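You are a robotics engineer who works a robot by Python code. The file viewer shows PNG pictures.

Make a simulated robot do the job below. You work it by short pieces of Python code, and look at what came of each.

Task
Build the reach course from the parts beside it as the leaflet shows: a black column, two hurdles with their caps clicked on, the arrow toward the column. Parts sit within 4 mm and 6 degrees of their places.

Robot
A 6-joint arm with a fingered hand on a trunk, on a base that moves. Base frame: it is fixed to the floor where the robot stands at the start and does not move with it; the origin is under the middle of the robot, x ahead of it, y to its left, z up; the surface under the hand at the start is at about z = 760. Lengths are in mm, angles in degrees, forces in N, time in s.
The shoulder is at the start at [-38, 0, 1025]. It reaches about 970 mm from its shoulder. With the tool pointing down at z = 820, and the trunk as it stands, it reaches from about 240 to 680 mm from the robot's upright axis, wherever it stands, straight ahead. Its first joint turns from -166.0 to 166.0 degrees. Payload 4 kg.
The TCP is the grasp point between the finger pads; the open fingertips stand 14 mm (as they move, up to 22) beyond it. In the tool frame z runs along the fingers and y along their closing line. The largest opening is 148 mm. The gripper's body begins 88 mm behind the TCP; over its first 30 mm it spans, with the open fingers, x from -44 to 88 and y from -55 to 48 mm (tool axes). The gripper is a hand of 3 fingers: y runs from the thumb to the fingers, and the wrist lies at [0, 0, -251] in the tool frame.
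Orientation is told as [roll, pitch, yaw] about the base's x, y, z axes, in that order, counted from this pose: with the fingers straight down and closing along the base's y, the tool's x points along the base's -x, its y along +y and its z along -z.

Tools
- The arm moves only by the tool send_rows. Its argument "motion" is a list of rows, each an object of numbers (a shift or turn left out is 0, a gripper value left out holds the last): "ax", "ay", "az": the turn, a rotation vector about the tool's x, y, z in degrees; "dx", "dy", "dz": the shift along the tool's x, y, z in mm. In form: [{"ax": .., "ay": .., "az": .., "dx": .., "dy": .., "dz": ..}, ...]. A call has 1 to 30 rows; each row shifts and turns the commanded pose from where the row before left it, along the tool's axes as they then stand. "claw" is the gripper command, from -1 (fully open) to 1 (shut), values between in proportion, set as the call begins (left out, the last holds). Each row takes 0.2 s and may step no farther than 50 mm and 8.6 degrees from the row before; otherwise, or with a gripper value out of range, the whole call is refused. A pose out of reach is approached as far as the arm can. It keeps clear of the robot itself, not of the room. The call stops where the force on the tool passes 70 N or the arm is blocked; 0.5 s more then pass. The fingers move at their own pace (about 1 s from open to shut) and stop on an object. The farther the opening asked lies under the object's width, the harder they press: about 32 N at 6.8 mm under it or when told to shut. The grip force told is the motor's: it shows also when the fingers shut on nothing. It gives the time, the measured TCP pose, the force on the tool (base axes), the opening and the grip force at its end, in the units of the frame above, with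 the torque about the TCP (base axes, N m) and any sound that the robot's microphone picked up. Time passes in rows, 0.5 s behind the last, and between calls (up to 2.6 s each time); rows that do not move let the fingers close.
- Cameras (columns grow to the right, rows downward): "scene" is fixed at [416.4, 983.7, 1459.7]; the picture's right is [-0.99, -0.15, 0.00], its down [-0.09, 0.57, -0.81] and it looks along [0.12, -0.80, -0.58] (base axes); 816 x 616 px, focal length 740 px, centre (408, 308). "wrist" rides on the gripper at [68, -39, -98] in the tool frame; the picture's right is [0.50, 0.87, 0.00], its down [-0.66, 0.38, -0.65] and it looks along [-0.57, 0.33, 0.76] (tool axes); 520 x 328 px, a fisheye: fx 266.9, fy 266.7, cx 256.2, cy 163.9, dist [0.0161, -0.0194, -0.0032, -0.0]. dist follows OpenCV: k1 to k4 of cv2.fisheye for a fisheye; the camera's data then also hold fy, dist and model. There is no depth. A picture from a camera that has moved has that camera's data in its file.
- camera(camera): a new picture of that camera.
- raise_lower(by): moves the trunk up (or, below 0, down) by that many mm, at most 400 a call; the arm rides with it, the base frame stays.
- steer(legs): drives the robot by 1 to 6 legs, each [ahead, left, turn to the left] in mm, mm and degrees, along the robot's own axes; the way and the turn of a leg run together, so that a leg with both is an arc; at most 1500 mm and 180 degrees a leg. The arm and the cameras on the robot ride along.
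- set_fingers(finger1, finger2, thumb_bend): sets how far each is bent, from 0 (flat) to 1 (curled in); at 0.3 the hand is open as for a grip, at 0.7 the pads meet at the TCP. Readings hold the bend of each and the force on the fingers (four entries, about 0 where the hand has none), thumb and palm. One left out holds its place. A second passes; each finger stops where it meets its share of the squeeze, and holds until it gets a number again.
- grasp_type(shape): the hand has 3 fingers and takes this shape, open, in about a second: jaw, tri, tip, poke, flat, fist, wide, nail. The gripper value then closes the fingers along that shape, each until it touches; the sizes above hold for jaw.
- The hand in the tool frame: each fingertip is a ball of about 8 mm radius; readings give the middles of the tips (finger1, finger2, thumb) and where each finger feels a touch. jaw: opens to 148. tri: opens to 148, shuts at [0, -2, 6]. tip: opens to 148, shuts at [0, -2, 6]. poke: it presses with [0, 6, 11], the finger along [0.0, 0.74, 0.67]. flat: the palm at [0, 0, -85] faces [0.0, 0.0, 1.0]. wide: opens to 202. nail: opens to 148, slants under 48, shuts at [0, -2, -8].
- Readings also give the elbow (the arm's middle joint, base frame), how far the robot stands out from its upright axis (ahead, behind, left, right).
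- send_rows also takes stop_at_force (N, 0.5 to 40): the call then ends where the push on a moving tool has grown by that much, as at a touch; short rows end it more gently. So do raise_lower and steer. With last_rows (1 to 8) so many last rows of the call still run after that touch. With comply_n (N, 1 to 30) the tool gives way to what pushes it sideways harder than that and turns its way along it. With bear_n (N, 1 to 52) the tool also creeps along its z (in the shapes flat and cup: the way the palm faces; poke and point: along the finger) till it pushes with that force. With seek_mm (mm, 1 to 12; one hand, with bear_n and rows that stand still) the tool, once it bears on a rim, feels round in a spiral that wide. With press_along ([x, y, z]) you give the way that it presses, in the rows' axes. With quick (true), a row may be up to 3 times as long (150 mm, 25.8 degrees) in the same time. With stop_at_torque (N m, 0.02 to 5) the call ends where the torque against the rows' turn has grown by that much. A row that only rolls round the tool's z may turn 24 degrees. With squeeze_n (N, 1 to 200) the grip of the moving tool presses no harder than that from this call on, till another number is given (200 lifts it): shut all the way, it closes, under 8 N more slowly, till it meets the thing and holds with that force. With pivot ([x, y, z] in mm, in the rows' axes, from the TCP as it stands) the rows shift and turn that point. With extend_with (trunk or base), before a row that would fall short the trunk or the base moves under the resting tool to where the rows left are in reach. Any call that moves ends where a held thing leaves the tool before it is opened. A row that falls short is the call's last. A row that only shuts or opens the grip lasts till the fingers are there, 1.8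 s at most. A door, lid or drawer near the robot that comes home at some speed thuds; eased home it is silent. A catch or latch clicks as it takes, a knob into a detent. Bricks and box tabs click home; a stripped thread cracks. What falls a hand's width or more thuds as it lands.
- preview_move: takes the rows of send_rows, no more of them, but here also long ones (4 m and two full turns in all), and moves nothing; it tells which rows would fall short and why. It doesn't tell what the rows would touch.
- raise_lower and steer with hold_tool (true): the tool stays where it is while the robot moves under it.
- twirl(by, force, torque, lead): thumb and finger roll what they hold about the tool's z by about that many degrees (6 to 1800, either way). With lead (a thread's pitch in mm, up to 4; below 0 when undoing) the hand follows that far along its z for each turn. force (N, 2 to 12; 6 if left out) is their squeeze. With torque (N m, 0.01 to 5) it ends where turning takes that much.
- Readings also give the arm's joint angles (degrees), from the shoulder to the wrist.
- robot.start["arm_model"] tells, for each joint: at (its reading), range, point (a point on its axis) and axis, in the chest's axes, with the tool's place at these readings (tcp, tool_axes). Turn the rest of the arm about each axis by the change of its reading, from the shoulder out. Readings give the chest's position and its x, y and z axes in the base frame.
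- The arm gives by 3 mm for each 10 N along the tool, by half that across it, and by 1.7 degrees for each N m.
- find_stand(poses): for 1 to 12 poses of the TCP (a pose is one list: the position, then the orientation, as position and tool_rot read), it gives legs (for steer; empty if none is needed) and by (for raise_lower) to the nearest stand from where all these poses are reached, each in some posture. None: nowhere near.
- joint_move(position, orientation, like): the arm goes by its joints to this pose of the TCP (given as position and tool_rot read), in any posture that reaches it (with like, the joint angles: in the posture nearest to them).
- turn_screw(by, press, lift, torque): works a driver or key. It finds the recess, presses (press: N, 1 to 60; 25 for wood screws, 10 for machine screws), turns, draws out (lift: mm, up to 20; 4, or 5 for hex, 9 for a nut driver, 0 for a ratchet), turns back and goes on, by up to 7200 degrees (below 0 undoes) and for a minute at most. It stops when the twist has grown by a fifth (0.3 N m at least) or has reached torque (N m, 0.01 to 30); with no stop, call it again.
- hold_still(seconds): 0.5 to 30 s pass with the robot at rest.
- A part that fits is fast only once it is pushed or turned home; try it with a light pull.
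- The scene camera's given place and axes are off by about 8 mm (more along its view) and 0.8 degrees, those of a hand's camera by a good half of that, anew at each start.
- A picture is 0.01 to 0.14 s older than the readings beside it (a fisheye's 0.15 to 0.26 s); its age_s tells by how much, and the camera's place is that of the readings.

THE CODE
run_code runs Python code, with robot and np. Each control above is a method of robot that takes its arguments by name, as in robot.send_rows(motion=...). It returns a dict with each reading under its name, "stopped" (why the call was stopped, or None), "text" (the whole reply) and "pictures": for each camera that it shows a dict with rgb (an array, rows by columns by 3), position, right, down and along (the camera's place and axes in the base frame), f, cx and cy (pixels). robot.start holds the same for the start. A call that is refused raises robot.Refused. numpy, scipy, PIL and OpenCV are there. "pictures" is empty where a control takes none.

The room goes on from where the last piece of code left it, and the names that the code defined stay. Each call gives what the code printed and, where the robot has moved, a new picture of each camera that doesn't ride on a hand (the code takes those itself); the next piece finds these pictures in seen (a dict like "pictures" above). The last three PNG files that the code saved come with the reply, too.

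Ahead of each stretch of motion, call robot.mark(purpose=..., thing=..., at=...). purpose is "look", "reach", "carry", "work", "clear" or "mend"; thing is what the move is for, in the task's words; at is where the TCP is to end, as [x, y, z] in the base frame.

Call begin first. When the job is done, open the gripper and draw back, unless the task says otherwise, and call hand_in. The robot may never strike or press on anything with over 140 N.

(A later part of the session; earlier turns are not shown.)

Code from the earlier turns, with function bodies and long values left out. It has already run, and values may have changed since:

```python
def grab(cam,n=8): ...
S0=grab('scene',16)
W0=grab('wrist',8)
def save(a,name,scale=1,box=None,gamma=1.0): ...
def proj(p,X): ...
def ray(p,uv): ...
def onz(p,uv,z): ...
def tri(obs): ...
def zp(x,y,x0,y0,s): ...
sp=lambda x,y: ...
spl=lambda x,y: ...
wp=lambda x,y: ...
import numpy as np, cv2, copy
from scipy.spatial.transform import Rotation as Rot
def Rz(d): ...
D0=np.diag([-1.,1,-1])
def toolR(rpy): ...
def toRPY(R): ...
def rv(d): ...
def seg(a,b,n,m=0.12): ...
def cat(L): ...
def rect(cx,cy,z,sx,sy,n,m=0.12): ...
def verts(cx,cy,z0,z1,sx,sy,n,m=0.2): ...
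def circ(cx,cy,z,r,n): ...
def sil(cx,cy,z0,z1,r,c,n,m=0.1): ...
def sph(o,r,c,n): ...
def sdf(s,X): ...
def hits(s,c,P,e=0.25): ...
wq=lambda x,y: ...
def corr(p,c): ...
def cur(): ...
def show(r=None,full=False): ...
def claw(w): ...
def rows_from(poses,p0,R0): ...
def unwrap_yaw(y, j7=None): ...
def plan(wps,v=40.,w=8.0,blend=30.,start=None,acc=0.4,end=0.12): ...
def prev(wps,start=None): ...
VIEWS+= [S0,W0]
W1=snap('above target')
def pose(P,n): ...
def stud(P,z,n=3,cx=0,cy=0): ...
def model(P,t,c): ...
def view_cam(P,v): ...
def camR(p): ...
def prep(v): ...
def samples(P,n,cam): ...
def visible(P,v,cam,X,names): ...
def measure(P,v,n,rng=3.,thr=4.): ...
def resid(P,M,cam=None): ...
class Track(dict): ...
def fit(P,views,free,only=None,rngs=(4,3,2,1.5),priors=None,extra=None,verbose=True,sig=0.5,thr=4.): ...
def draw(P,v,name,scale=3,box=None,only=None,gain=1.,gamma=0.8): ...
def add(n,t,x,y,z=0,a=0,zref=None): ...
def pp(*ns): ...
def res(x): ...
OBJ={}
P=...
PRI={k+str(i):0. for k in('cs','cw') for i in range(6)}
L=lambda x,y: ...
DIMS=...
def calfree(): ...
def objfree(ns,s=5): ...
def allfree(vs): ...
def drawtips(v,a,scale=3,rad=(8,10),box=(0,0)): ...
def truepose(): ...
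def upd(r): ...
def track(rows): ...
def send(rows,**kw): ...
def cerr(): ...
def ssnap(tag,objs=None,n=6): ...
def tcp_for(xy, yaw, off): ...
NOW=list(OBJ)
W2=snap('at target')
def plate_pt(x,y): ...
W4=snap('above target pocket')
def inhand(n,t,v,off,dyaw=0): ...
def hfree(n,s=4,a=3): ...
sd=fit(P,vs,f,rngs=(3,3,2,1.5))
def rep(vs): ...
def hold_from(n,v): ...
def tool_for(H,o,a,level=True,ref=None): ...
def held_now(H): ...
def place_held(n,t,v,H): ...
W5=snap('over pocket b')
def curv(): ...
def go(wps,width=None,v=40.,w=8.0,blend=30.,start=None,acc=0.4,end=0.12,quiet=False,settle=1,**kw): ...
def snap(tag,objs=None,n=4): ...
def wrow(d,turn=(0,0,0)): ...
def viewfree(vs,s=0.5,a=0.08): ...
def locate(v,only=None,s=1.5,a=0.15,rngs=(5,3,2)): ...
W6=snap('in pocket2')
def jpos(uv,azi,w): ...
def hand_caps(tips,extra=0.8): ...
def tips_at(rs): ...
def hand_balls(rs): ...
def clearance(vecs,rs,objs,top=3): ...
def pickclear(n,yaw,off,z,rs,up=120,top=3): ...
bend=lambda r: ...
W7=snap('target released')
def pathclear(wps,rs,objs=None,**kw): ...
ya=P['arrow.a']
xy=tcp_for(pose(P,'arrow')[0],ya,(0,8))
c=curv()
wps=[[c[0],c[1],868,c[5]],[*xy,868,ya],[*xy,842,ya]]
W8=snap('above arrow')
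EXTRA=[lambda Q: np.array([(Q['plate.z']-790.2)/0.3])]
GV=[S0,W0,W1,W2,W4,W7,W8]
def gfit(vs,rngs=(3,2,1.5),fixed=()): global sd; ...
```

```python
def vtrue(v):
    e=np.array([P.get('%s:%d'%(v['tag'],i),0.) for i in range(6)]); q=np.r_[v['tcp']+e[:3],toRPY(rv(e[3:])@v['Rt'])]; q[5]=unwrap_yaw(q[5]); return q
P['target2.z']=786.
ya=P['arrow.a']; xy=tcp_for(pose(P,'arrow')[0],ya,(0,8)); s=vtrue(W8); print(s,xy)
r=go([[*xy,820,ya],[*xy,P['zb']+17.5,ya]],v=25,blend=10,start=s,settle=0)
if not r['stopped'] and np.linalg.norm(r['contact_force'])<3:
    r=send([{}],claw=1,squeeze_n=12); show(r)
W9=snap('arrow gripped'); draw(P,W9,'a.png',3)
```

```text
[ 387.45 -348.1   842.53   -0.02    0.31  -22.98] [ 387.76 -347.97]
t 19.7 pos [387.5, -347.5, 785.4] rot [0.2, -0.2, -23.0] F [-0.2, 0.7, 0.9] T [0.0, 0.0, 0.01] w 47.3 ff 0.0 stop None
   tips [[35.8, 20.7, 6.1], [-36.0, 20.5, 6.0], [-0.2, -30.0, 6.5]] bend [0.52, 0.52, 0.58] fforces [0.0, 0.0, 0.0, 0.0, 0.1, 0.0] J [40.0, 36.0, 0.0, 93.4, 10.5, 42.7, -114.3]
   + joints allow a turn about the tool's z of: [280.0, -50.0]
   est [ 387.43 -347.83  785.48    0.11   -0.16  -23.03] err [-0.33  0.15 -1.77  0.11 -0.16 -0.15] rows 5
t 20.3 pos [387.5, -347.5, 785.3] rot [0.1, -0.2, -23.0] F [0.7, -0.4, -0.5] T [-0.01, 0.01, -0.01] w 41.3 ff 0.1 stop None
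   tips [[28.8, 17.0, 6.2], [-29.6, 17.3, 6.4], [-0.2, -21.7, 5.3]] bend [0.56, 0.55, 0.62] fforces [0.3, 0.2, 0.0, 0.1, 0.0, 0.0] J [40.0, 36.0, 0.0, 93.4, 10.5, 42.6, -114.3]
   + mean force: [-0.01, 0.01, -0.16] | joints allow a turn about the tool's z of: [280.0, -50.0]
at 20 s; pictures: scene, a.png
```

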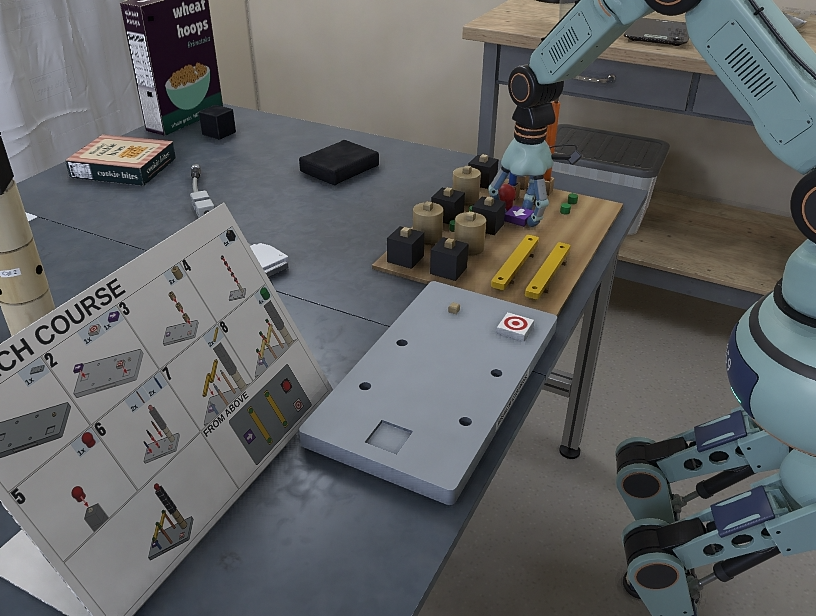

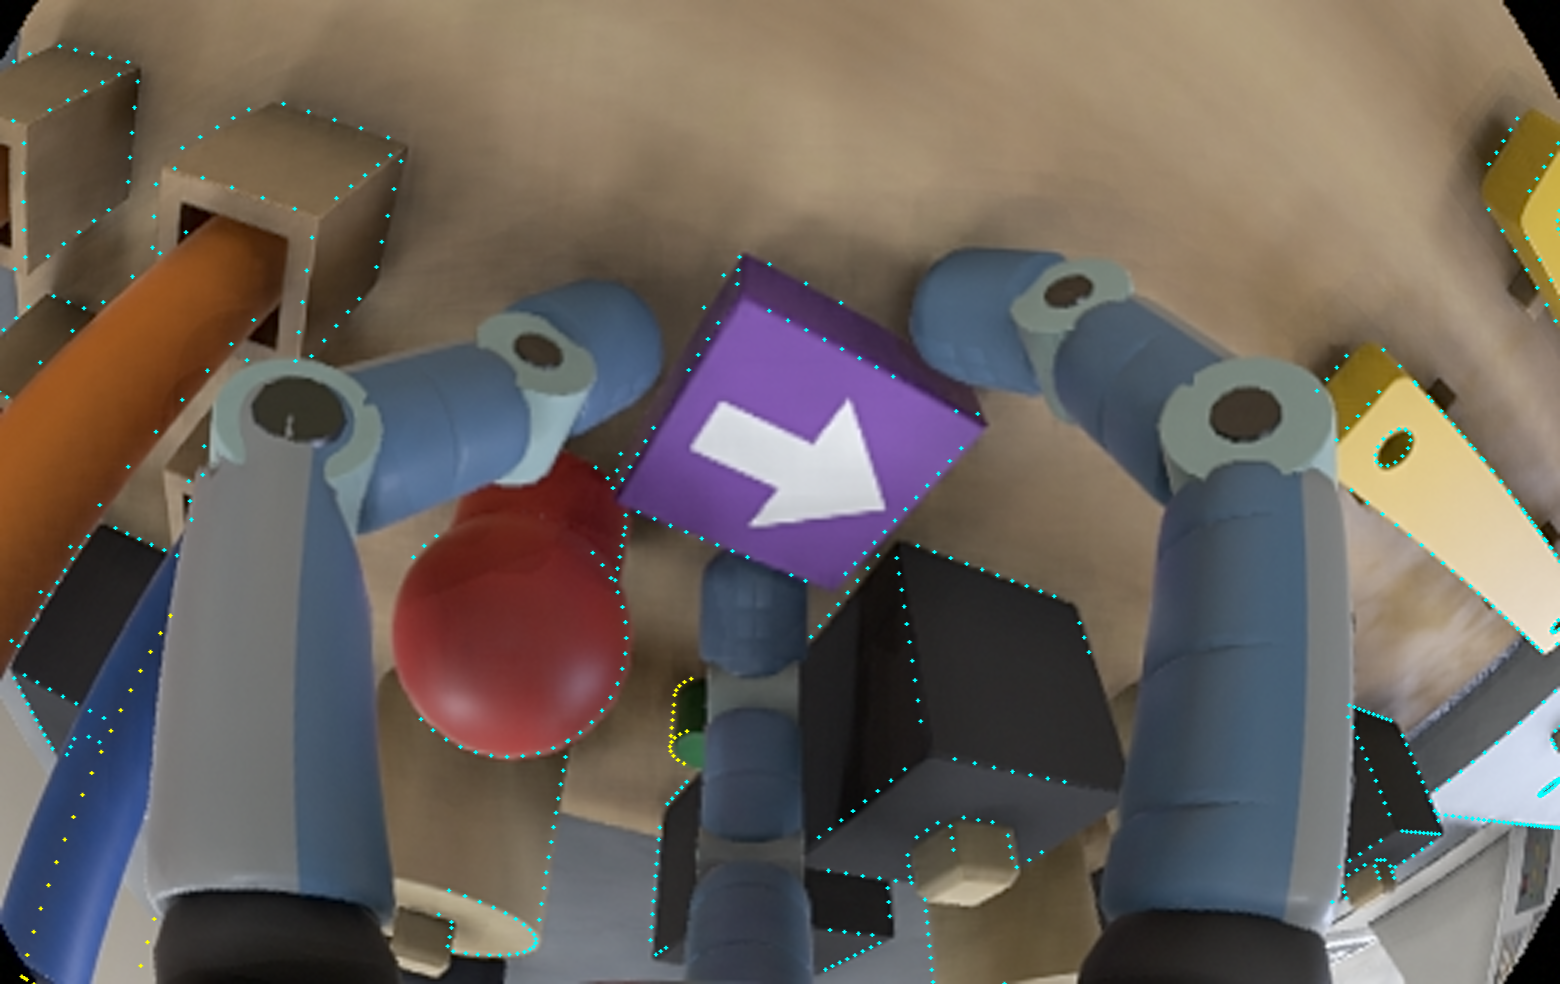

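```python
r=send([wrow([0,0,1.2]),{},{},{}],claw=1,squeeze_n=12); show(r)
```

```text
t 21.3 pos [386.8, -347.9, 787.3] rot [0.1, -0.2, -23.0] F [0.3, -0.9, -1.0] T [0.0, 0.02, -0.01] w 38.0 ff 12.0 stop None
   tips [[27.0, 14.3, 5.0], [-28.2, 15.1, 4.2], [-0.8, -17.4, 3.8]] bend [0.58, 0.57, 0.63] fforces [9.1, 9.1, 0.0, 0.0, 7.9, 0.0] J [40.0, 35.8, 0.0, 93.4, 10.5, 42.7, -114.3]
   + mean force: [0.17, -0.01, -0.12] | touch: [[20.5, 15.0, 5.5], [-22.9, 15.0, 4.1], [-0.4, -11.9, 4.4]] | joints allow a turn about the tool's z of: [280.0, -50.0]
at 21 s; pictures: scene
```

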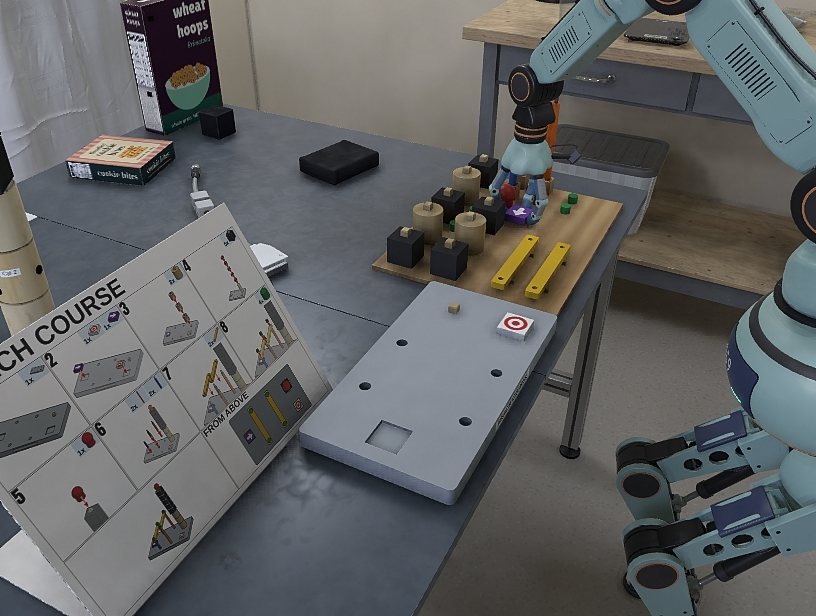

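```python
sC=view_cam(P,S0); print('leaflet foot',onz(sC,[(331,390),(131,615)],760))
NOW.remove('arrow')
pk=plate_pt(0,P['pl.ay']); ya=P['plate.a']-180; xy=tcp_for(pk,ya,(-0.8,9.5)); c=curv()
wps=[[c[0],c[1],872,c[5]],[c[0]+15,c[1]+70,872,c[5]-20],[*xy,872,ya],[*xy,824,ya]]
print(pathclear(wps,(31,31,18),blend=[30,30,30]))
robot.mark(purpose='carry',thing='arrow tile',at=[*xy,804])
r=go(wps,blend=[30,30,30],w=8.4)
W10=snap('above arrow pocket'); place_held('arrowH','arrow',W10,(np.array([-0.8,9.5,15.3]),D0)); locate(W10,s=3,rngs=(8,5,3,2))
fit(P,[W10],hfree('arrowH'),only=['arrowH'],rngs=(6,4,3,2)); pp('arrowH'); print(pose(P,'arrowH')[0]-pk, hold_from('arrowH',W10)[0])
draw(P,W10,'a.png',3)
```

```text
leaflet foot [[638.58 201.23 760.  ]
 [760.34 575.6  760.  ]]
[(8.6, 'f2', 'cubeMid'), (9.2, 'th', 'or1'), (9.9, 'f2', 'knob')]
t 27.3 pos [537.2, 319.5, 821.9] rot [0.1, -0.1, 161.8] F [-0.4, -0.1, -1.1] T [0.01, -0.01, 0.01] w 36.7 ff 12.6 stop None
   tips [[25.5, 16.6, 4.8], [-28.1, 16.5, 5.3], [0.2, -16.7, 5.2]] bend [0.58, 0.57, 0.64] fforces [12.1, 12.1, 0.1, 0.1, 4.2, 0.0] J [-29.8, 47.5, 0.0, 60.5, -6.0, 62.9, 140.3]
   + touch: [[20.9, 15.5, 4.9], [-23.3, 15.9, 5.1], [0.3, -10.6, 4.5]] | joints allow a turn about the tool's z of: [30.0, -310.0]
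   est [ 537.2   319.25  821.61    0.09   -0.07 -198.19] err [-2.98  1.54 -2.39  0.09 -0.07  0.21] rows 27
  view above arrow pocket n 416 med|r| 0.14
  view offset [-1.28 -0.37 -0.61 -0.02  0.07 -0.06]
  view above arrow pocket n 39 med|r| 0.11
  arrowH     [534.36 309.42 808.33] yaw 162.43 tilt 0.19 1.84
[-2.07  0.48 18.15] [ 1.51  9.44 12.68]
at 27 s; pictures: scene, a.png
```

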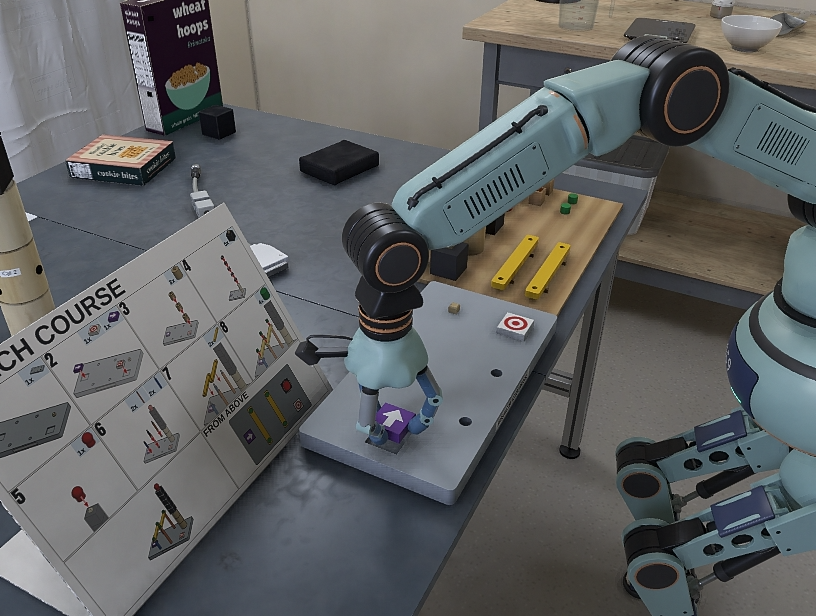

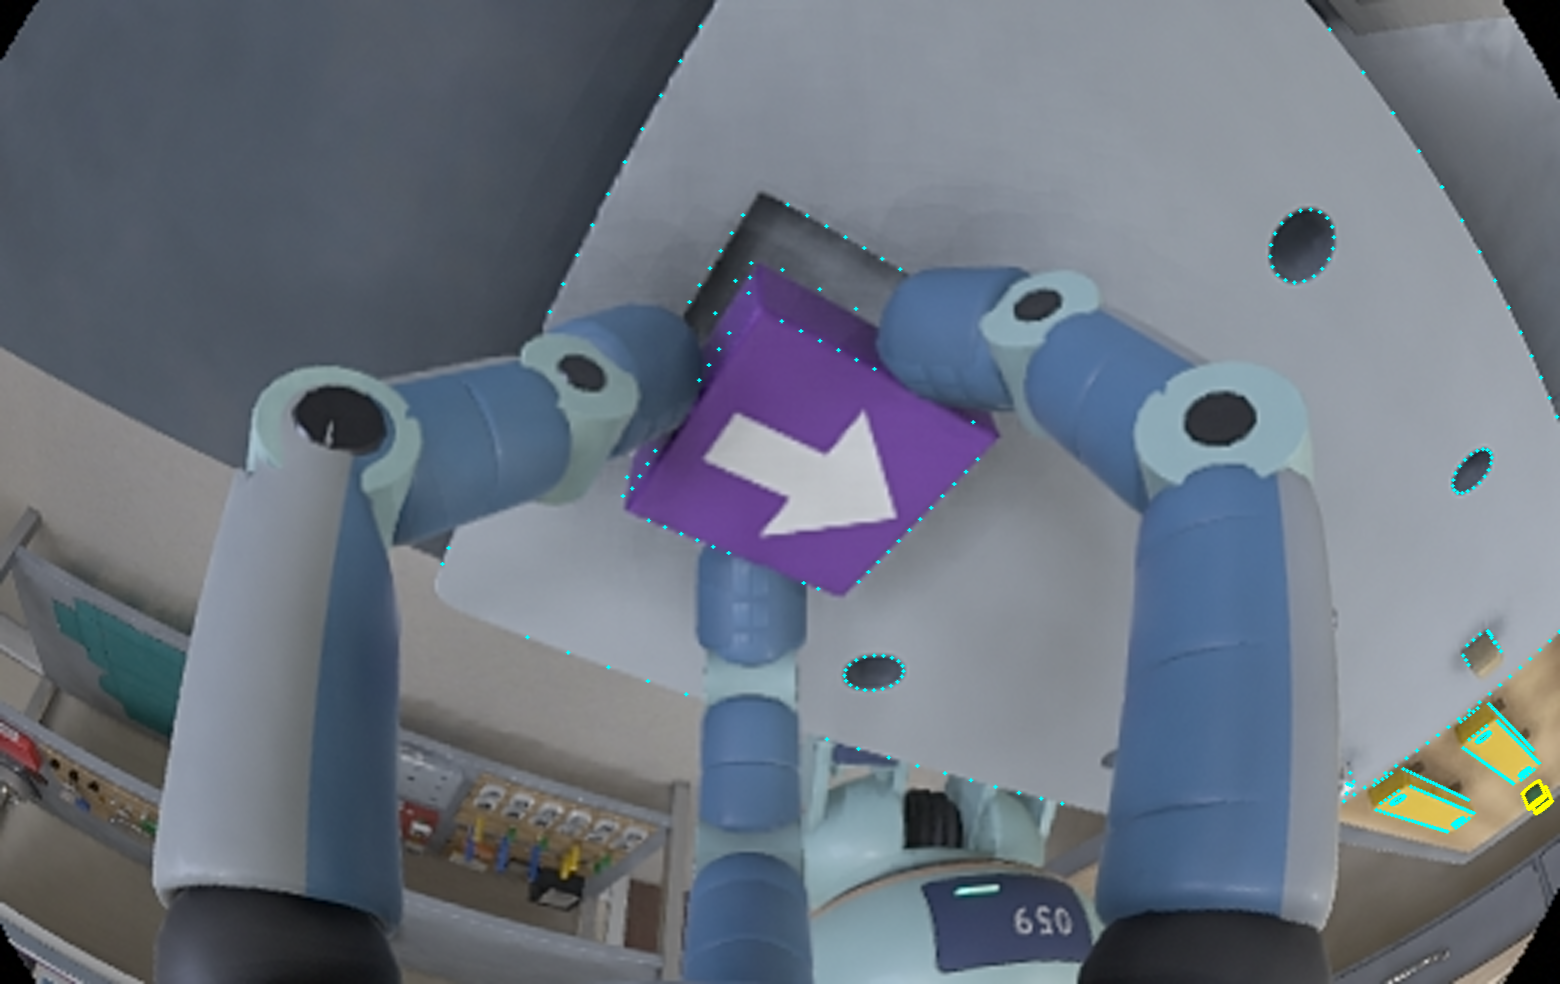

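```python
o,R=pose(P,'arrow'); print((onz(view_cam(P,W8),[wp(*a) for a in[(733,247),(709,285),(803,283),(777,319),(826,246),(752,353),(851,337)]],o[2]+P['tile.h'])-o)@R)
_model0=model
def model(P,t,c):
    E,so=_model0(P,t,c)
    if t=='arrow':
        h=P['tile.h']; a,b,c2,w0,w1=[P['ar.'+k] for k in('y0','y1','y2','w0','w1')]
        V=[(-w0,a),(w0,a),(w0,b),(w1,b),(0,c2),(-w1,b),(-w0,b)]
        E=E+[seg((*V[i],h),(*V[(i+1)%7],h),n,0.2) for i,n in enumerate((5,8,4,10,10,4,8))]
    return E,so
P.update({'ar.y0':-15.,'ar.y1':1.5,'ar.y2':16.,'ar.w0':4.7,'ar.w1':13.}); DIMS+=['ar.y0','ar.y1','ar.y2','ar.w0','ar.w1']
W10['skip']=('arrowH',)
P['bl1.x']=407.5;P['bl1.y']=-437;P['hbl1.x']=407.5;P['hbl1.y']=-438;P['bl2.x']=390.5;P['bl2.y']=-490;P['bl2.rx']=0
W9['skip']=('arrow',)
GV=[S0,W0,W1,W2,W4,W7,W8,W9,W10]; gfit(GV,(4,3,2,1.5))
place_held('arrowH','arrow',W10,(np.array([-0.8,10.8,14.]),D0)); W10['skip']=()
fit(P,[W10],hfree('arrowH'),only=['arrowH'],rngs=(6,4,3,2)); pp('arrowH','plate','bl1','hbl1','bl2','hbl2'); pk=plate_pt(0,P['pl.ay']); print(pose(P,'arrowH')[0]-pk, hold_from('arrowH',W10)[0]); W10['skip']=('arrowH',)
draw(P,W10,'a.png',6,(150,40,400,240))
```

```text
[[ -5.25 -15.73  15.59]
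 [  5.05 -15.86  15.59]
 [ -5.45   1.24  15.59]
 [  4.92   0.95  15.59]
 [-15.28   0.82  15.59]
 [ 15.22   0.54  15.59]
 [  0.39  17.42  15.59]]
  view S0 n 2044 med|r| 0.12
  view start n 1720 med|r| 0.12
  view above target n 1190 med|r| 0.12
  view at target n 783 med|r| 0.13
  view above target pocket n 372 med|r| 0.08
  view target released n 304 med|r| 0.10
  view above arrow n 976 med|r| 0.10
  view arrow gripped n 520 med|r| 0.13
  view above arrow pocket n 420 med|r| 0.12
{'cs0': (2.78, 1.04), 'cs3': (0.56, 0.03), 'cw0': (2.81, 0.39), 'cw3': (0.2, 0.04), 'cs1': (-7.08, 0.62), 'cs4': (0.22, 0.05), 'cw1': (3.93, 0.37), 'cw4': (0.37, 0.05), 'cs2': (7.46, 1.24), 'cs5': (-0.32, 0.04), 'cw2': (3.01, 0.41), 'cw5': (-0.4, 0.05), 'zb': (769.68, 0.32), 'zbar': (777.62, 0.32)}
{'stud.s': 13.93, 'stud.h': 11.02, 'tile.s': 43.3, 'tile.h': 15.7, 'tg.r1': 5.88, 'tg.r2': 11.81, 'tg.r3': 17.58, 'cube.s': 49.04, 'cube.h': 49.43, 'cyl.r': 27.87, 'cyl.h': 59.2, 'knob.r': 16.69, 'knob.h': 31.24, 'knob.R': 20.71, 'cap.r': 9.75, 'cap.h': 15.07, 'post.r': 7.89, 'orange.h': 191.34, 'blue.h': 111.7, 'pin.r': 3.94, 'pin.h': 22.0, 'hold.s': 25.75, 'hold.h': 29.51, 'bar.l': 179.77, 'bar.w': 23.77, 'bar.h': 11.54, 'bar.d': 149.91, 'bar.r': 4.4, 'pl.w': 219.58, 'pl.l': 399.57, 'pl.sx': 40.03, 'pl.sy': -135.04, 'pl.tx': -61.93, 'pl.ty': -134.75, 'pl.ay': 154.76, 'pl.p': 45.79, 'pl.y1': -25.09, 'pl.y2': 84.88, 'pl.hr': 8.18, 'ar.y0': -16.12, 'ar.y1': -0.17, 'ar.y2': 17.47, 'ar.w0': 5.21, 'ar.w1': 15.36}
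start [ 0.01  0.19  0.48  0.03 -0.02  0.05]
above target [-0.11  0.6  -0.47 -0.01  0.07 -0.02]
at target [ 0.29 -0.01 -0.31  0.02 -0.01  0.05]
above target pocket [ 0.49  0.13  0.48 -0.11 -0.06  0.  ]
target released [-0.35 -0.26 -0.4  -0.06  0.02 -0.01]
above arrow [ 0.    0.17  0.79  0.09  0.05 -0.01]
arrow gripped [-0.25 -0.74 -0.14  0.06 -0.02  0.02]
above arrow pocket [-0.08 -0.03 -0.43  0.    0.03 -0.05]
  view above arrow pocket n 92 med|r| 0.16
  arrowH     [532.77 309.03 806.58] yaw 160.73 tilt -2.43 -0.14
  plate      [488.13 162.05 790.18] yaw -18.39 tilt 0.00 0.00
  bl1        [ 409.39 -438.7   769.68] yaw 0.00 tilt -0.35 -0.02
  hbl1       [ 409.76 -438.35  769.68] yaw -18.55 tilt 0.00 0.00
  bl2        [ 392.27 -489.97  769.68] yaw 0.00 tilt -0.04 -0.06
  hbl2       [ 392.49 -490.36  769.68] yaw -17.99 tilt 0.00 0.00
[-4.19  0.13 16.4 ] [-0.92 11.01 14.62]
at 27 s; pictures: a.png
```

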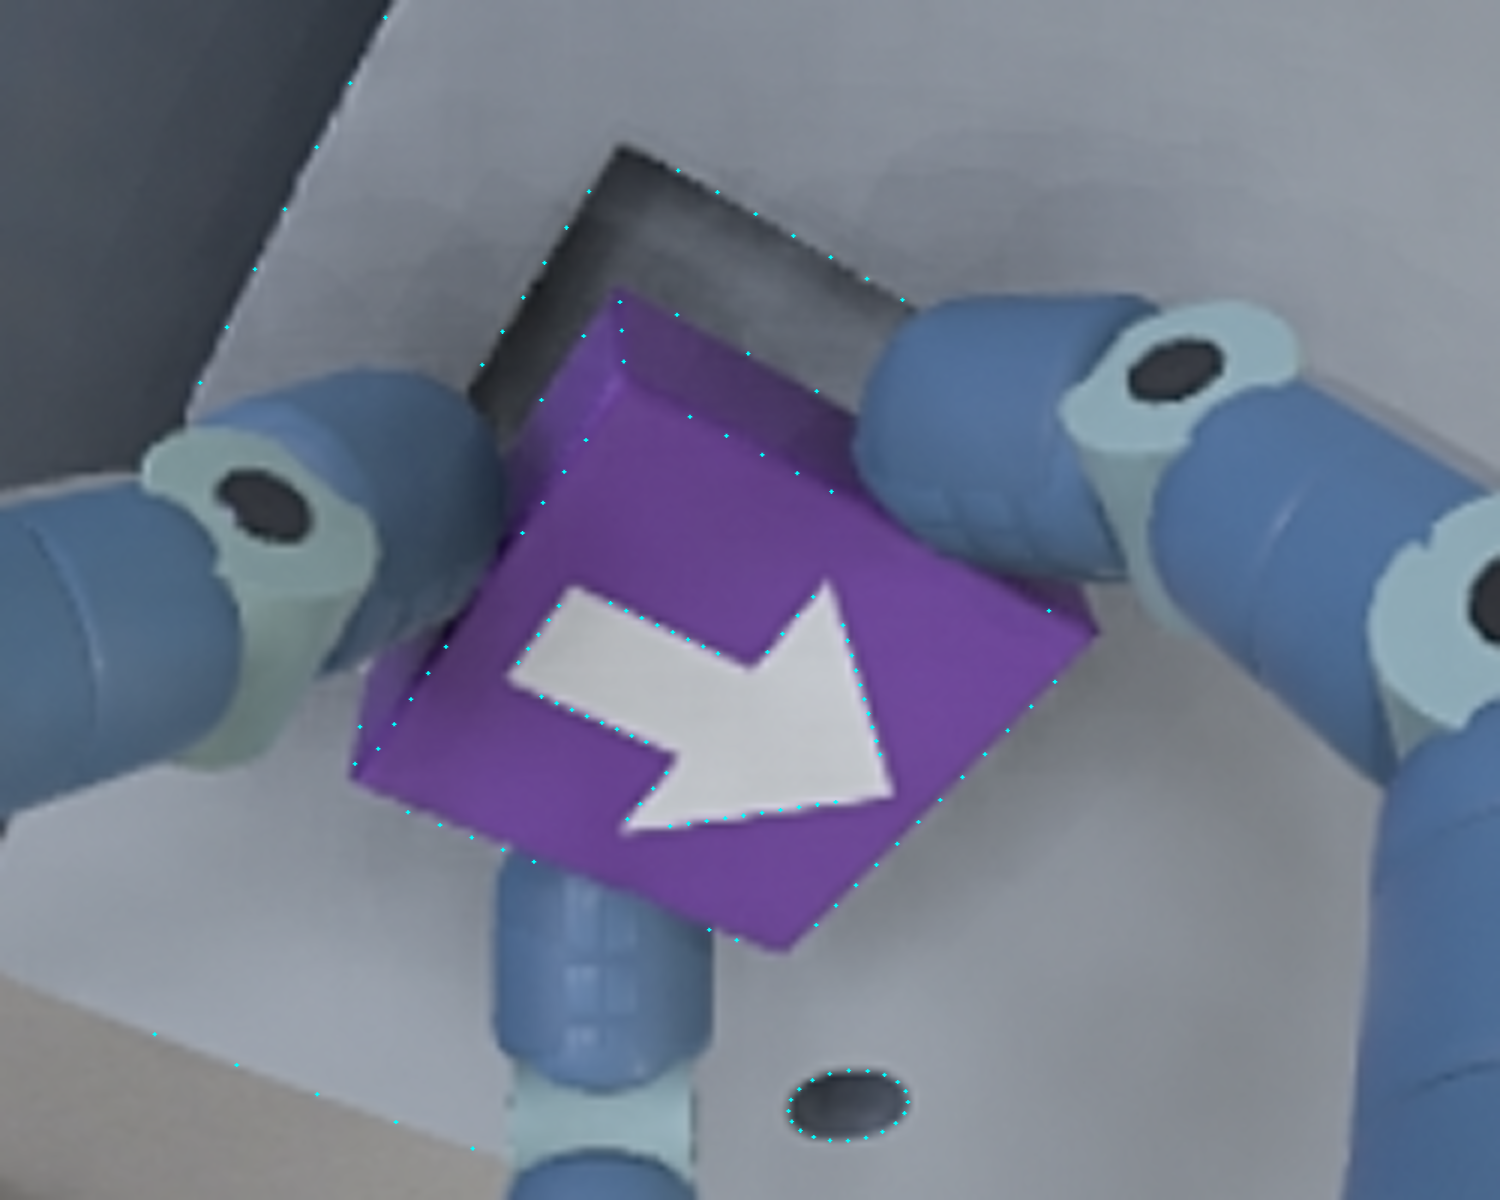

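```python
def look_held(tag,n,t,H,tgt,rngs=(5,3,2),s=1.5,only=None,pri=None):
    v=snap(tag); place_held(n,t,v,H); locate(v,only=only,s=s,rngs=rngs)
    e=vtrue(v); Rt=toolR(e[3:]); o=e[:3]+Rt@H[0]; eu=Rot.from_matrix(Rt@H[1]).as_euler('xyz',degrees=True); P.update({n+'.x':o[0],n+'.y':o[1],n+'.z':o[2],n+'.rx':eu[0],n+'.ry':eu[1],n+'.a':eu[2]})
    fit(P,[v],pri or hfree(n,2,2),only=[n],rngs=rngs); pp(n); H2=hold_from(n,v); v['skip']=(n,)
    print('  off target',pose(P,n)[0]-tgt,'in tool',H2[0]); return v,H2
H=hold_from('arrowH',W10)
T=tool_for(H,pk+[0,0,3.5],P['plate.a']+180,level=False); print(T)
r=go([T],v=15,start=vtrue(W10))
W11,H=look_held('over arrow pocket','arrowH','arrow',H,pk); W11['skip']=()
draw(P,W11,'a.png',6,(150,40,400,240))
```

```text
[ 541.12  319.14  808.3     0.      0.   -197.35]
t 28.1 pos [541.6, 318.3, 808.2] rot [0.0, -0.1, 162.7] F [-0.5, 1.1, -0.8] T [0.02, -0.02, -0.02] w 37.3 ff 12.1 stop None
   tips [[25.5, 16.6, 4.8], [-28.1, 16.5, 5.3], [0.4, -16.6, 4.6]] bend [0.58, 0.57, 0.64] fforces [12.3, 12.1, 0.0, 0.0, 3.7, 0.0] J [-29.5, 49.1, 0.0, 59.3, -6.0, 62.4, 139.2]
   + touch: [[20.3, 15.5, 5.1], [-22.7, 16.9, 4.5], [-0.4, -10.6, 4.6]] | joints allow a turn about the tool's z of: [30.0, -310.0]
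   est [ 541.24  318.9   808.31    0.07   -0.1  -197.28] err [ 0.12 -0.24  0.01  0.07 -0.1   0.07] rows 3
  view over arrow pocket n 410 med|r| 0.14
  view offset [-0.62  0.23  1.16 -0.    0.06 -0.07]
  view over arrow pocket n 98 med|r| 0.16
  arrowH     [536.58 308.99 795.07] yaw 161.58 tilt -2.48 -0.14
  off target [-0.38  0.08  4.89] in tool [-0.79 10.86 14.42]
at 28 s; pictures: scene, a.png
```

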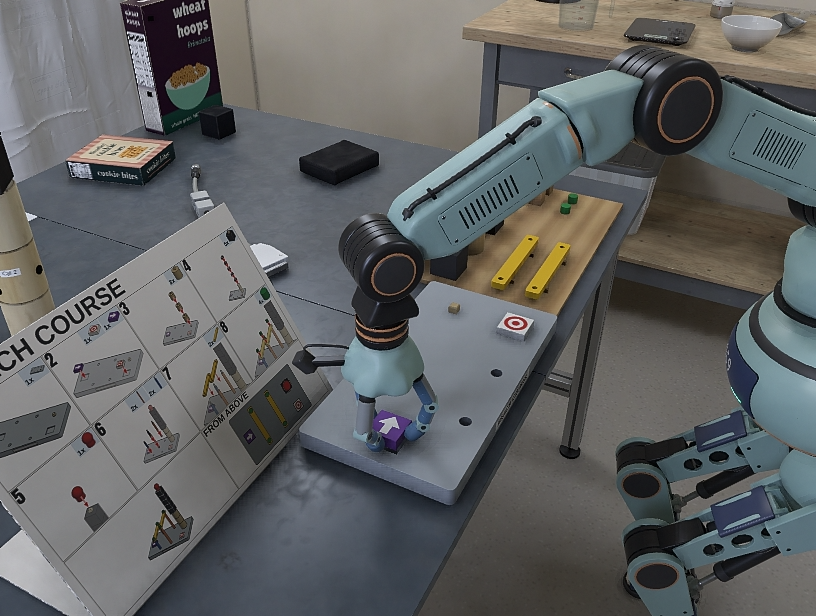

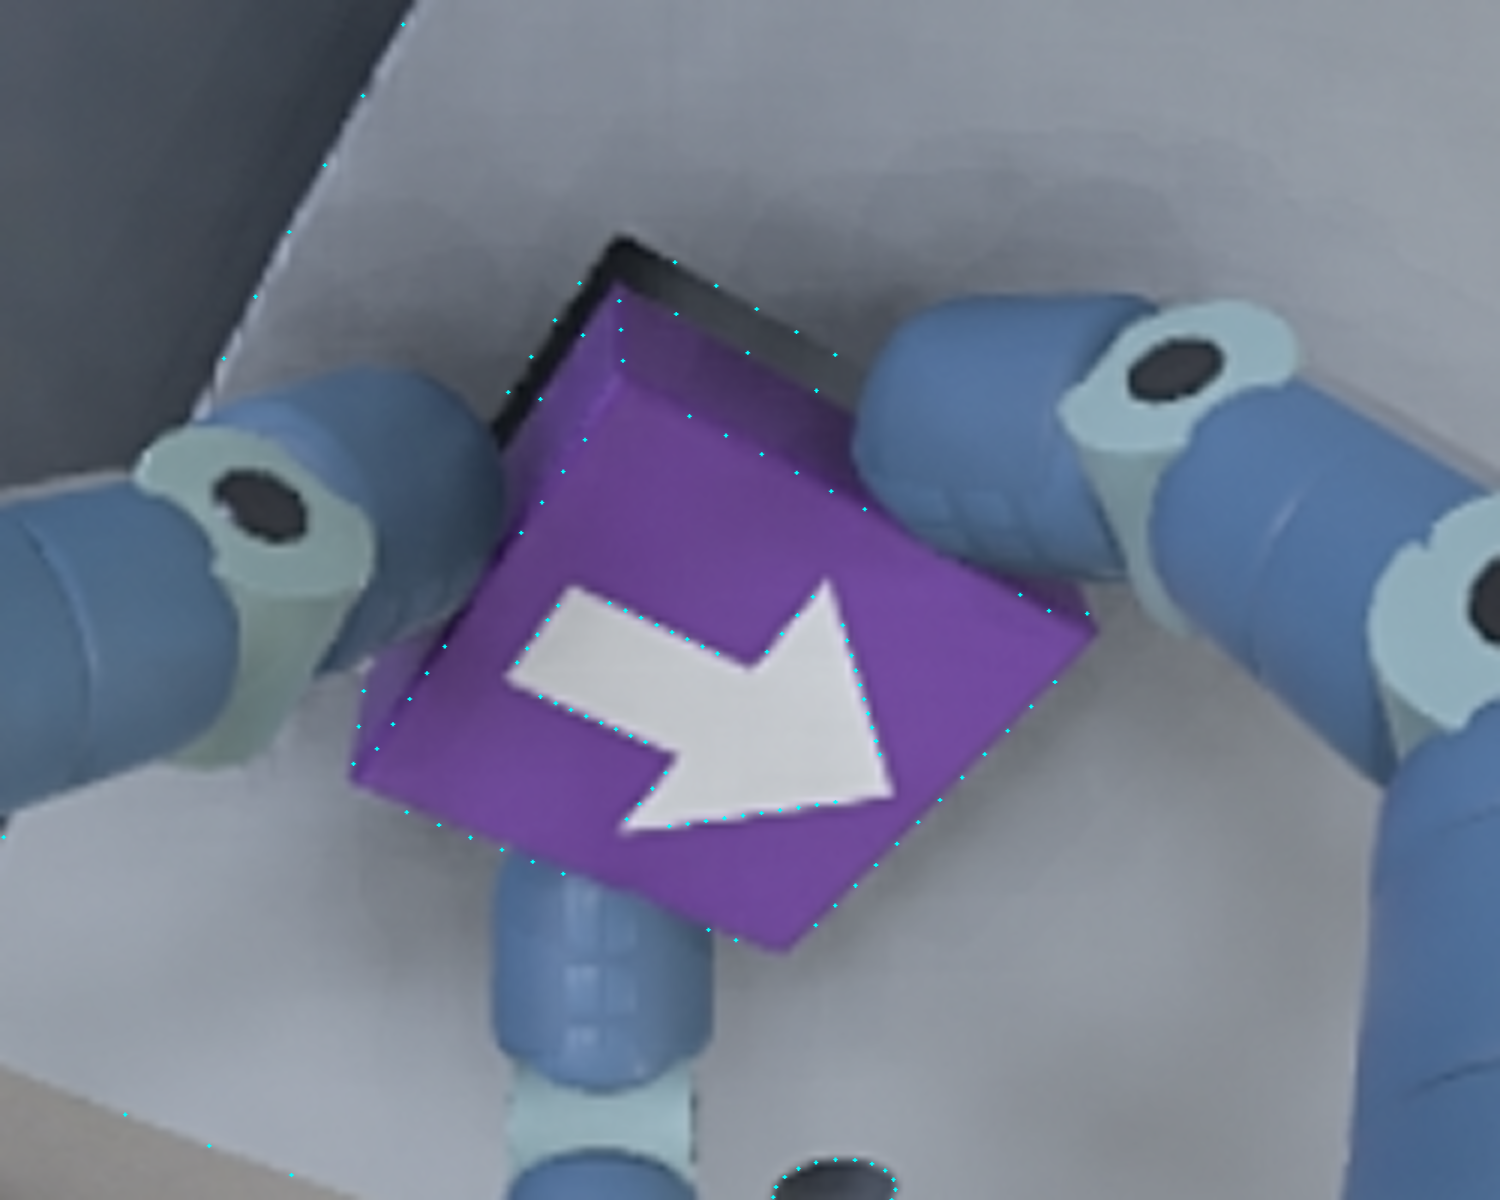

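```python
r=send([wrow([0.35,0,-2.5])]+[wrow([0,0,-1.7])]*3,stop_at_force=3); show(r)
W12,H=look_held('in arrow pocket','arrowH','arrow',H,pk)
save(W12['rgb'],'a.png',6,(150,40,400,240))
```

```text
t 29.6 pos [542.0, 318.8, 804.9] rot [0.0, -0.1, 162.7] F [0.6, 0.4, 0.8] T [0.02, -0.01, 0.01] w 36.1 ff 11.7 stop stopped in row 4: the force on the tool changed by as much as was asked; the commanded pose now lies on the row's line, as far along as the tool got
   tips [[25.5, 16.6, 4.8], [-28.1, 16.5, 5.3], [0.0, -17.4, 5.3]] bend [0.58, 0.57, 0.64] fforces [12.7, 12.9, 0.0, 0.0, 3.4, 0.1] J [-29.4, 49.4, 0.0, 59.5, -6.0, 61.9, 139.2]
   + touch: [[21.3, 15.7, 4.8], [-22.5, 15.6, 5.3], [-0.2, -10.6, 5.8]] | joints allow a turn about the tool's z of: [30.0, -310.0] | stopped in row 4: the force on the tool changed by as much as was asked; the commanded pose now lies on the row's line, as far along as the tool got
  view in arrow pocket n 397 med|r| 0.11
  view offset [-0.31  0.46 -0.37 -0.03  0.02 -0.05]
  view in arrow pocket n 93 med|r| 0.19
  arrowH     [537.5  308.21 789.96] yaw 161.58 tilt -1.17 -0.21
  off target [ 0.54 -0.69 -0.22] in tool [-0.72 11.   14.42]
at 30 s; pictures: scene, a.png
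```

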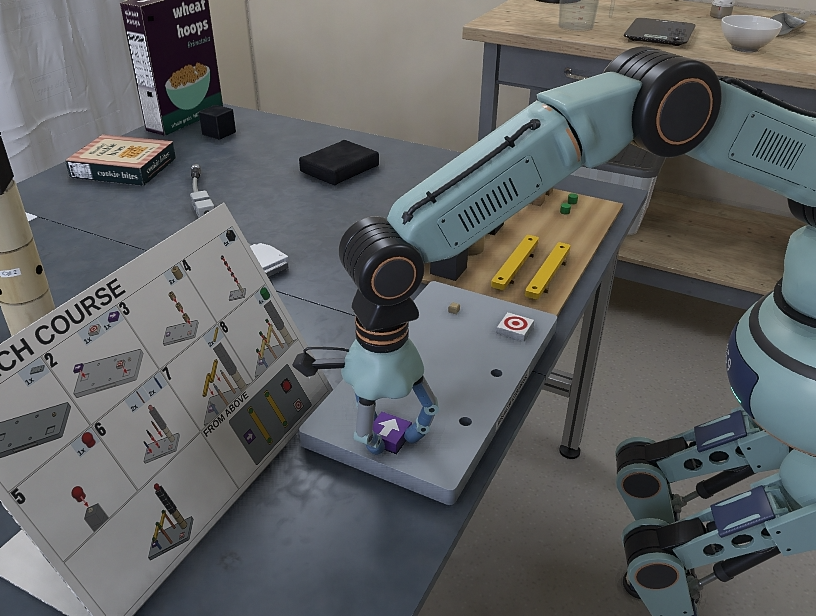

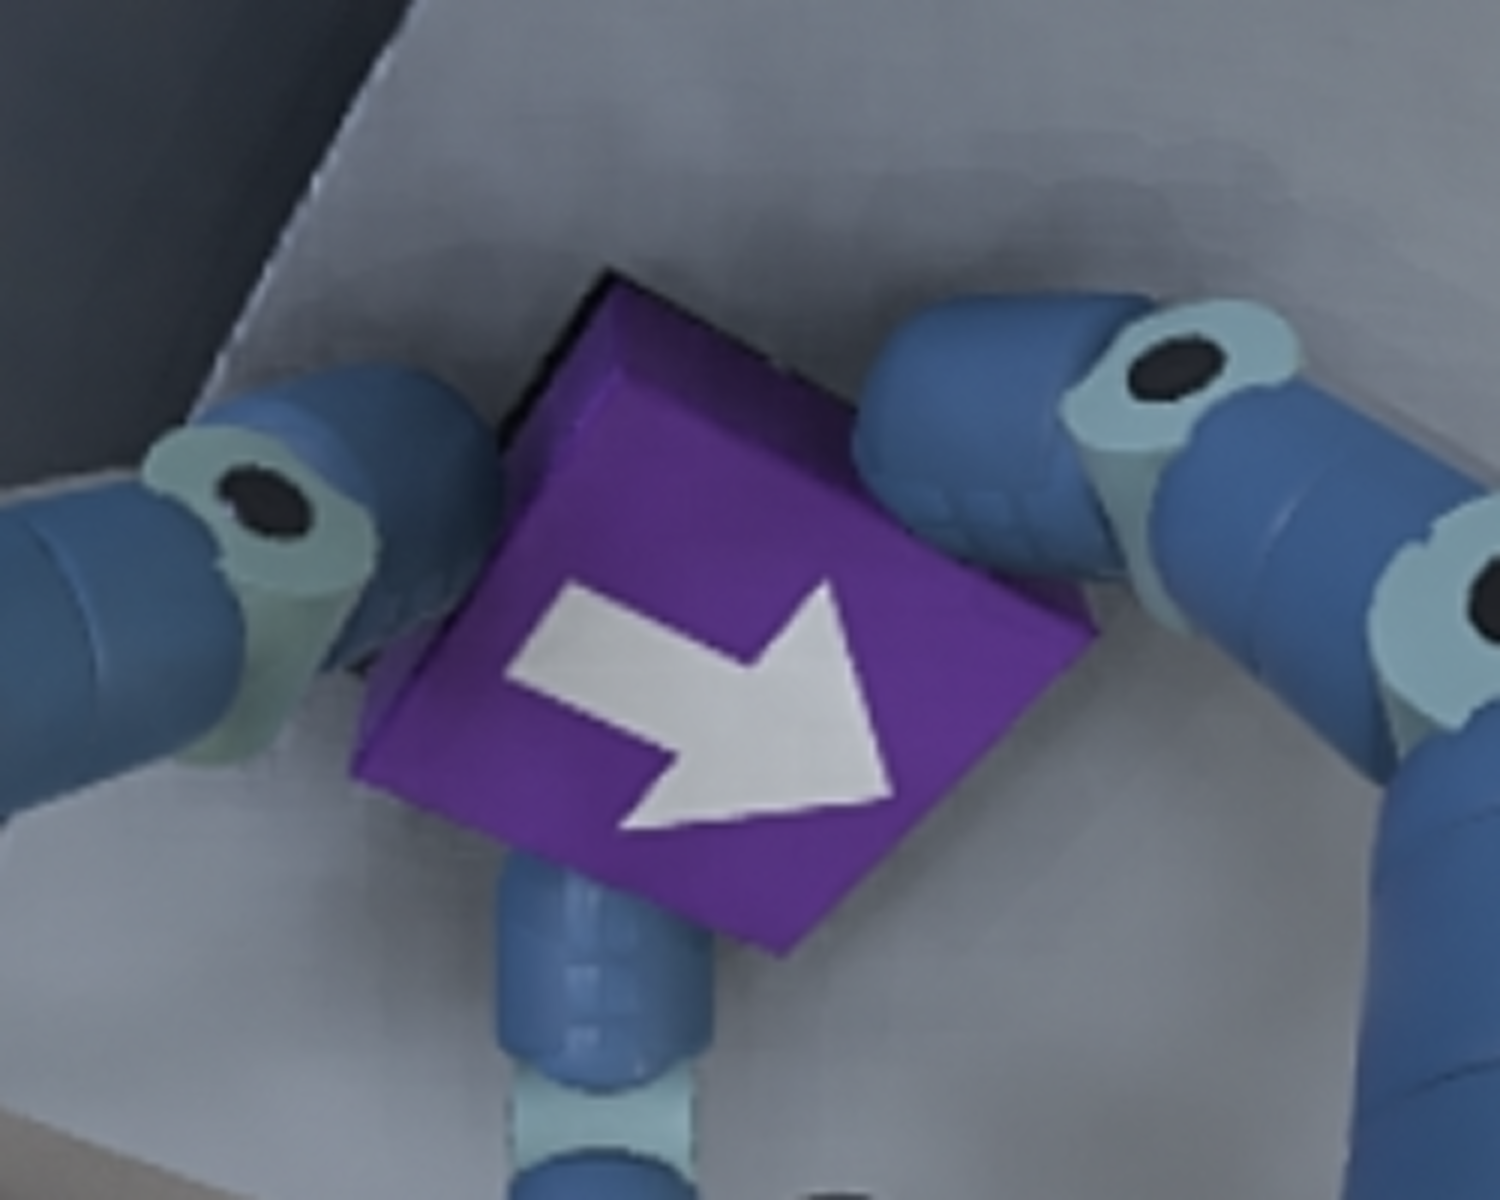

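```python
r=send([wrow([-0.5,0.65,-0.4])]); show(r)
robot.mark(purpose='clear',thing='arrow tile',at=[541,319,810])
r=send([{},wrow([0,0,1.0])],claw=claw(80)); show(r)
W13=snap('arrow released'); add('arrow2','arrow',*(pk+[0,0,-4]),P['plate.a']+180); W13['objs'].append('arrow2'); locate(W13)
fit(P,[W13],hfree('arrow2'),only=['arrow2'],rngs=(7,5,3,2)); pp('arrow2'); print(pose(P,'arrow2')[0]-pk)
draw(P,W13,'a.png',4,(100,20,420,260))
```

```text
t 30.0 pos [541.6, 319.0, 804.7] rot [0.0, 0.0, 162.7] F [0.4, -1.7, 2.1] T [-0.04, -0.02, -0.01] w 36.1 ff 11.6 stop None
   tips [[25.5, 16.6, 4.8], [-28.1, 16.5, 5.3], [0.0, -17.4, 5.3]] bend [0.58, 0.57, 0.64] fforces [14.4, 12.5, 0.0, 0.0, 3.4, 0.1] J [-29.5, 49.5, 0.0, 59.4, -6.1, 61.9, 139.3]
   + touch: [[21.7, 15.1, 6.8], [-22.5, 16.4, 4.9], [0.2, -10.8, 5.4]] | joints allow a turn about the tool's z of: [30.0, -310.0]
t 32.2 pos [541.5, 319.1, 805.1] rot [0.0, -0.1, 162.7] F [0.1, 0.9, 0.6] T [-0.05, -0.03, 0.0] w 79.3 ff 0.0 stop None
   tips [[41.2, 23.1, 6.0], [-42.1, 23.5, 6.0], [-0.1, -48.2, 6.0]] bend [0.49, 0.49, 0.48] fforces [0.5, 0.0, 0.1, 0.0, 0.1, 0.1] J [-29.5, 49.4, 0.0, 59.5, -6.1, 62.0, 139.3]
   + touch: [[41.8, 22.6, 15.1], -, -] | joints allow a turn about the tool's z of: [30.0, -310.0]
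  view arrow released n 411 med|r| 0.13
  view offset [-0.26  0.68 -0.08 -0.08  0.02  0.01]
  view arrow released n 103 med|r| 0.20
  arrow2     [536.54 307.13 788.36] yaw 162.24 tilt 5.90 0.44
[-0.42 -1.78 -1.82]
at 32 s; pictures: scene, a.png
```

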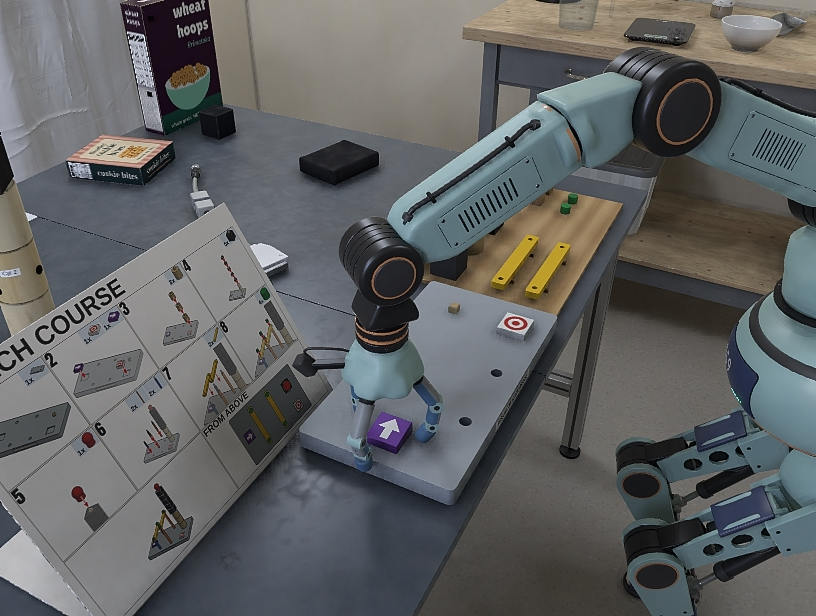

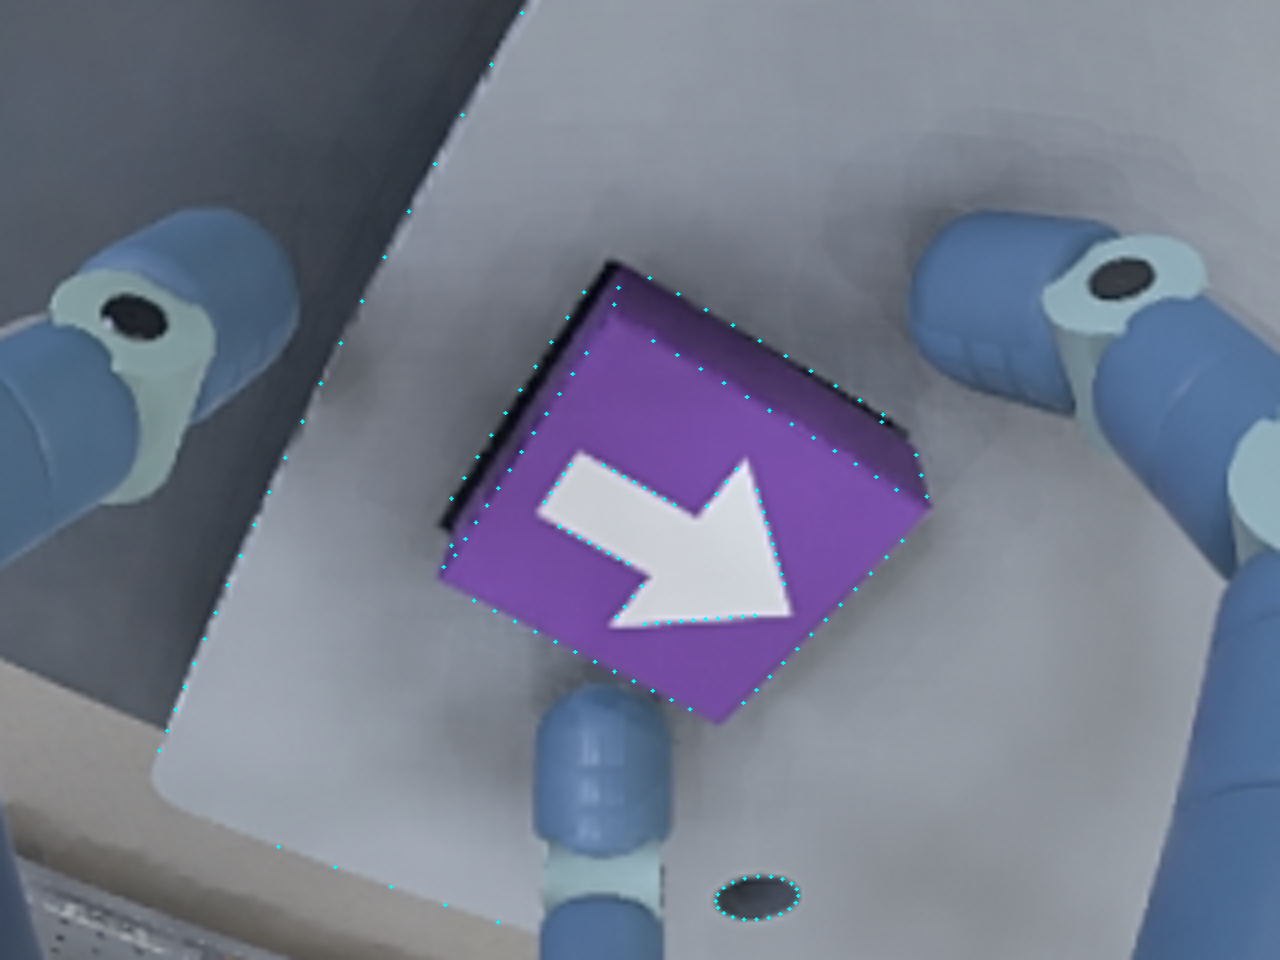

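```python
o,R=pose(P,'arrow2'); s=vtrue(W13); ya=s[5]
pt=o+R@np.array([0,5,P['tile.h']]); xy=tcp_for(pt,ya,(0,-48.2)); print(pt,xy)
robot.mark(purpose='mend',thing='arrow tile',at=[*xy,817])
r=go([[s[0],s[1],830,ya],[*xy,830,ya],[*xy,pt[2]+18.5,ya]],v=25,blend=8,start=s,settle=0)
r=send([dict(dz=1.8)]*5+[dict(dy=-1.5,dz=0.8),dict(dy=-1.5,dz=1.2),dict(dz=1.2),{}],stop_at_force=2.5,last_rows=4); show(r)
W14=snap('arrow nudged'); W14['objs'].append('arrow2'); locate(W14)
add('arrow2','arrow',*(pk+[0,0,-4]),P['plate.a']+180); P['arrow2.rx']=0;P['arrow2.ry']=0
fit(P,[W14],hfree('arrow2'),only=['arrow2'],rngs=(7,5,3,2)); pp('arrow2'); print(pose(P,'arrow2')[0]-pk)
draw(P,W14,'a.png',3)
```

```text
[535.4  303.96 804.49] [521.04 257.95]
t 34.1 pos [522.1, 258.3, 823.4] rot [-0.2, 0.0, 162.7] F [0.9, 0.1, 0.2] T [-0.06, -0.03, 0.01] w 79.9 ff 0.1 stop None
   tips [[40.6, 23.4, 5.4], [-41.4, 23.8, 5.8], [-0.1, -48.2, 6.0]] bend [0.49, 0.48, 0.48] fforces [0.0, 0.0, 0.0, 0.0, 0.0, 0.1] J [-25.5, 39.9, 0.0, 74.8, -5.6, 55.6, 135.6]
   + joints allow a turn about the tool's z of: [30.0, -300.0]
   est [ 521.59  258.36  823.56   -0.14    0.01 -197.29] err [ 0.55  0.41  0.57 -0.14  0.01  0.04] rows 7
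t 36.4 pos [522.3, 259.3, 816.6] rot [-0.8, 0.1, 162.7] F [-0.8, -0.4, 7.4] T [0.38, -0.08, -0.02] w 79.2 ff 0.0 stop None
   tips [[40.6, 23.4, 5.4], [-41.4, 23.8, 5.8], [0.0, -47.3, 6.3]] bend [0.49, 0.48, 0.48] fforces [0.1, 0.0, 0.0, 0.0, 7.7, 0.0] J [-25.3, 40.2, 0.0, 75.4, -5.1, 54.1, 135.1]
   + touch: [-, -, [-0.8, -51.1, 13.6]] | joints allow a turn about the tool's z of: [30.0, -300.0] | a touch in row 6; it went on from row 7
  view arrow nudged n 422 med|r| 0.13
  view offset [-0.18 -0.6  -0.49 -0.1   0.02 -0.02]
  view arrow nudged n 75 med|r| 0.26
  arrow2     [536.46 307.29 788.44] yaw 162.67 tilt 6.00 -0.94
[-0.51 -1.61 -1.75]
at 36 s; pictures: scene, a.png
```

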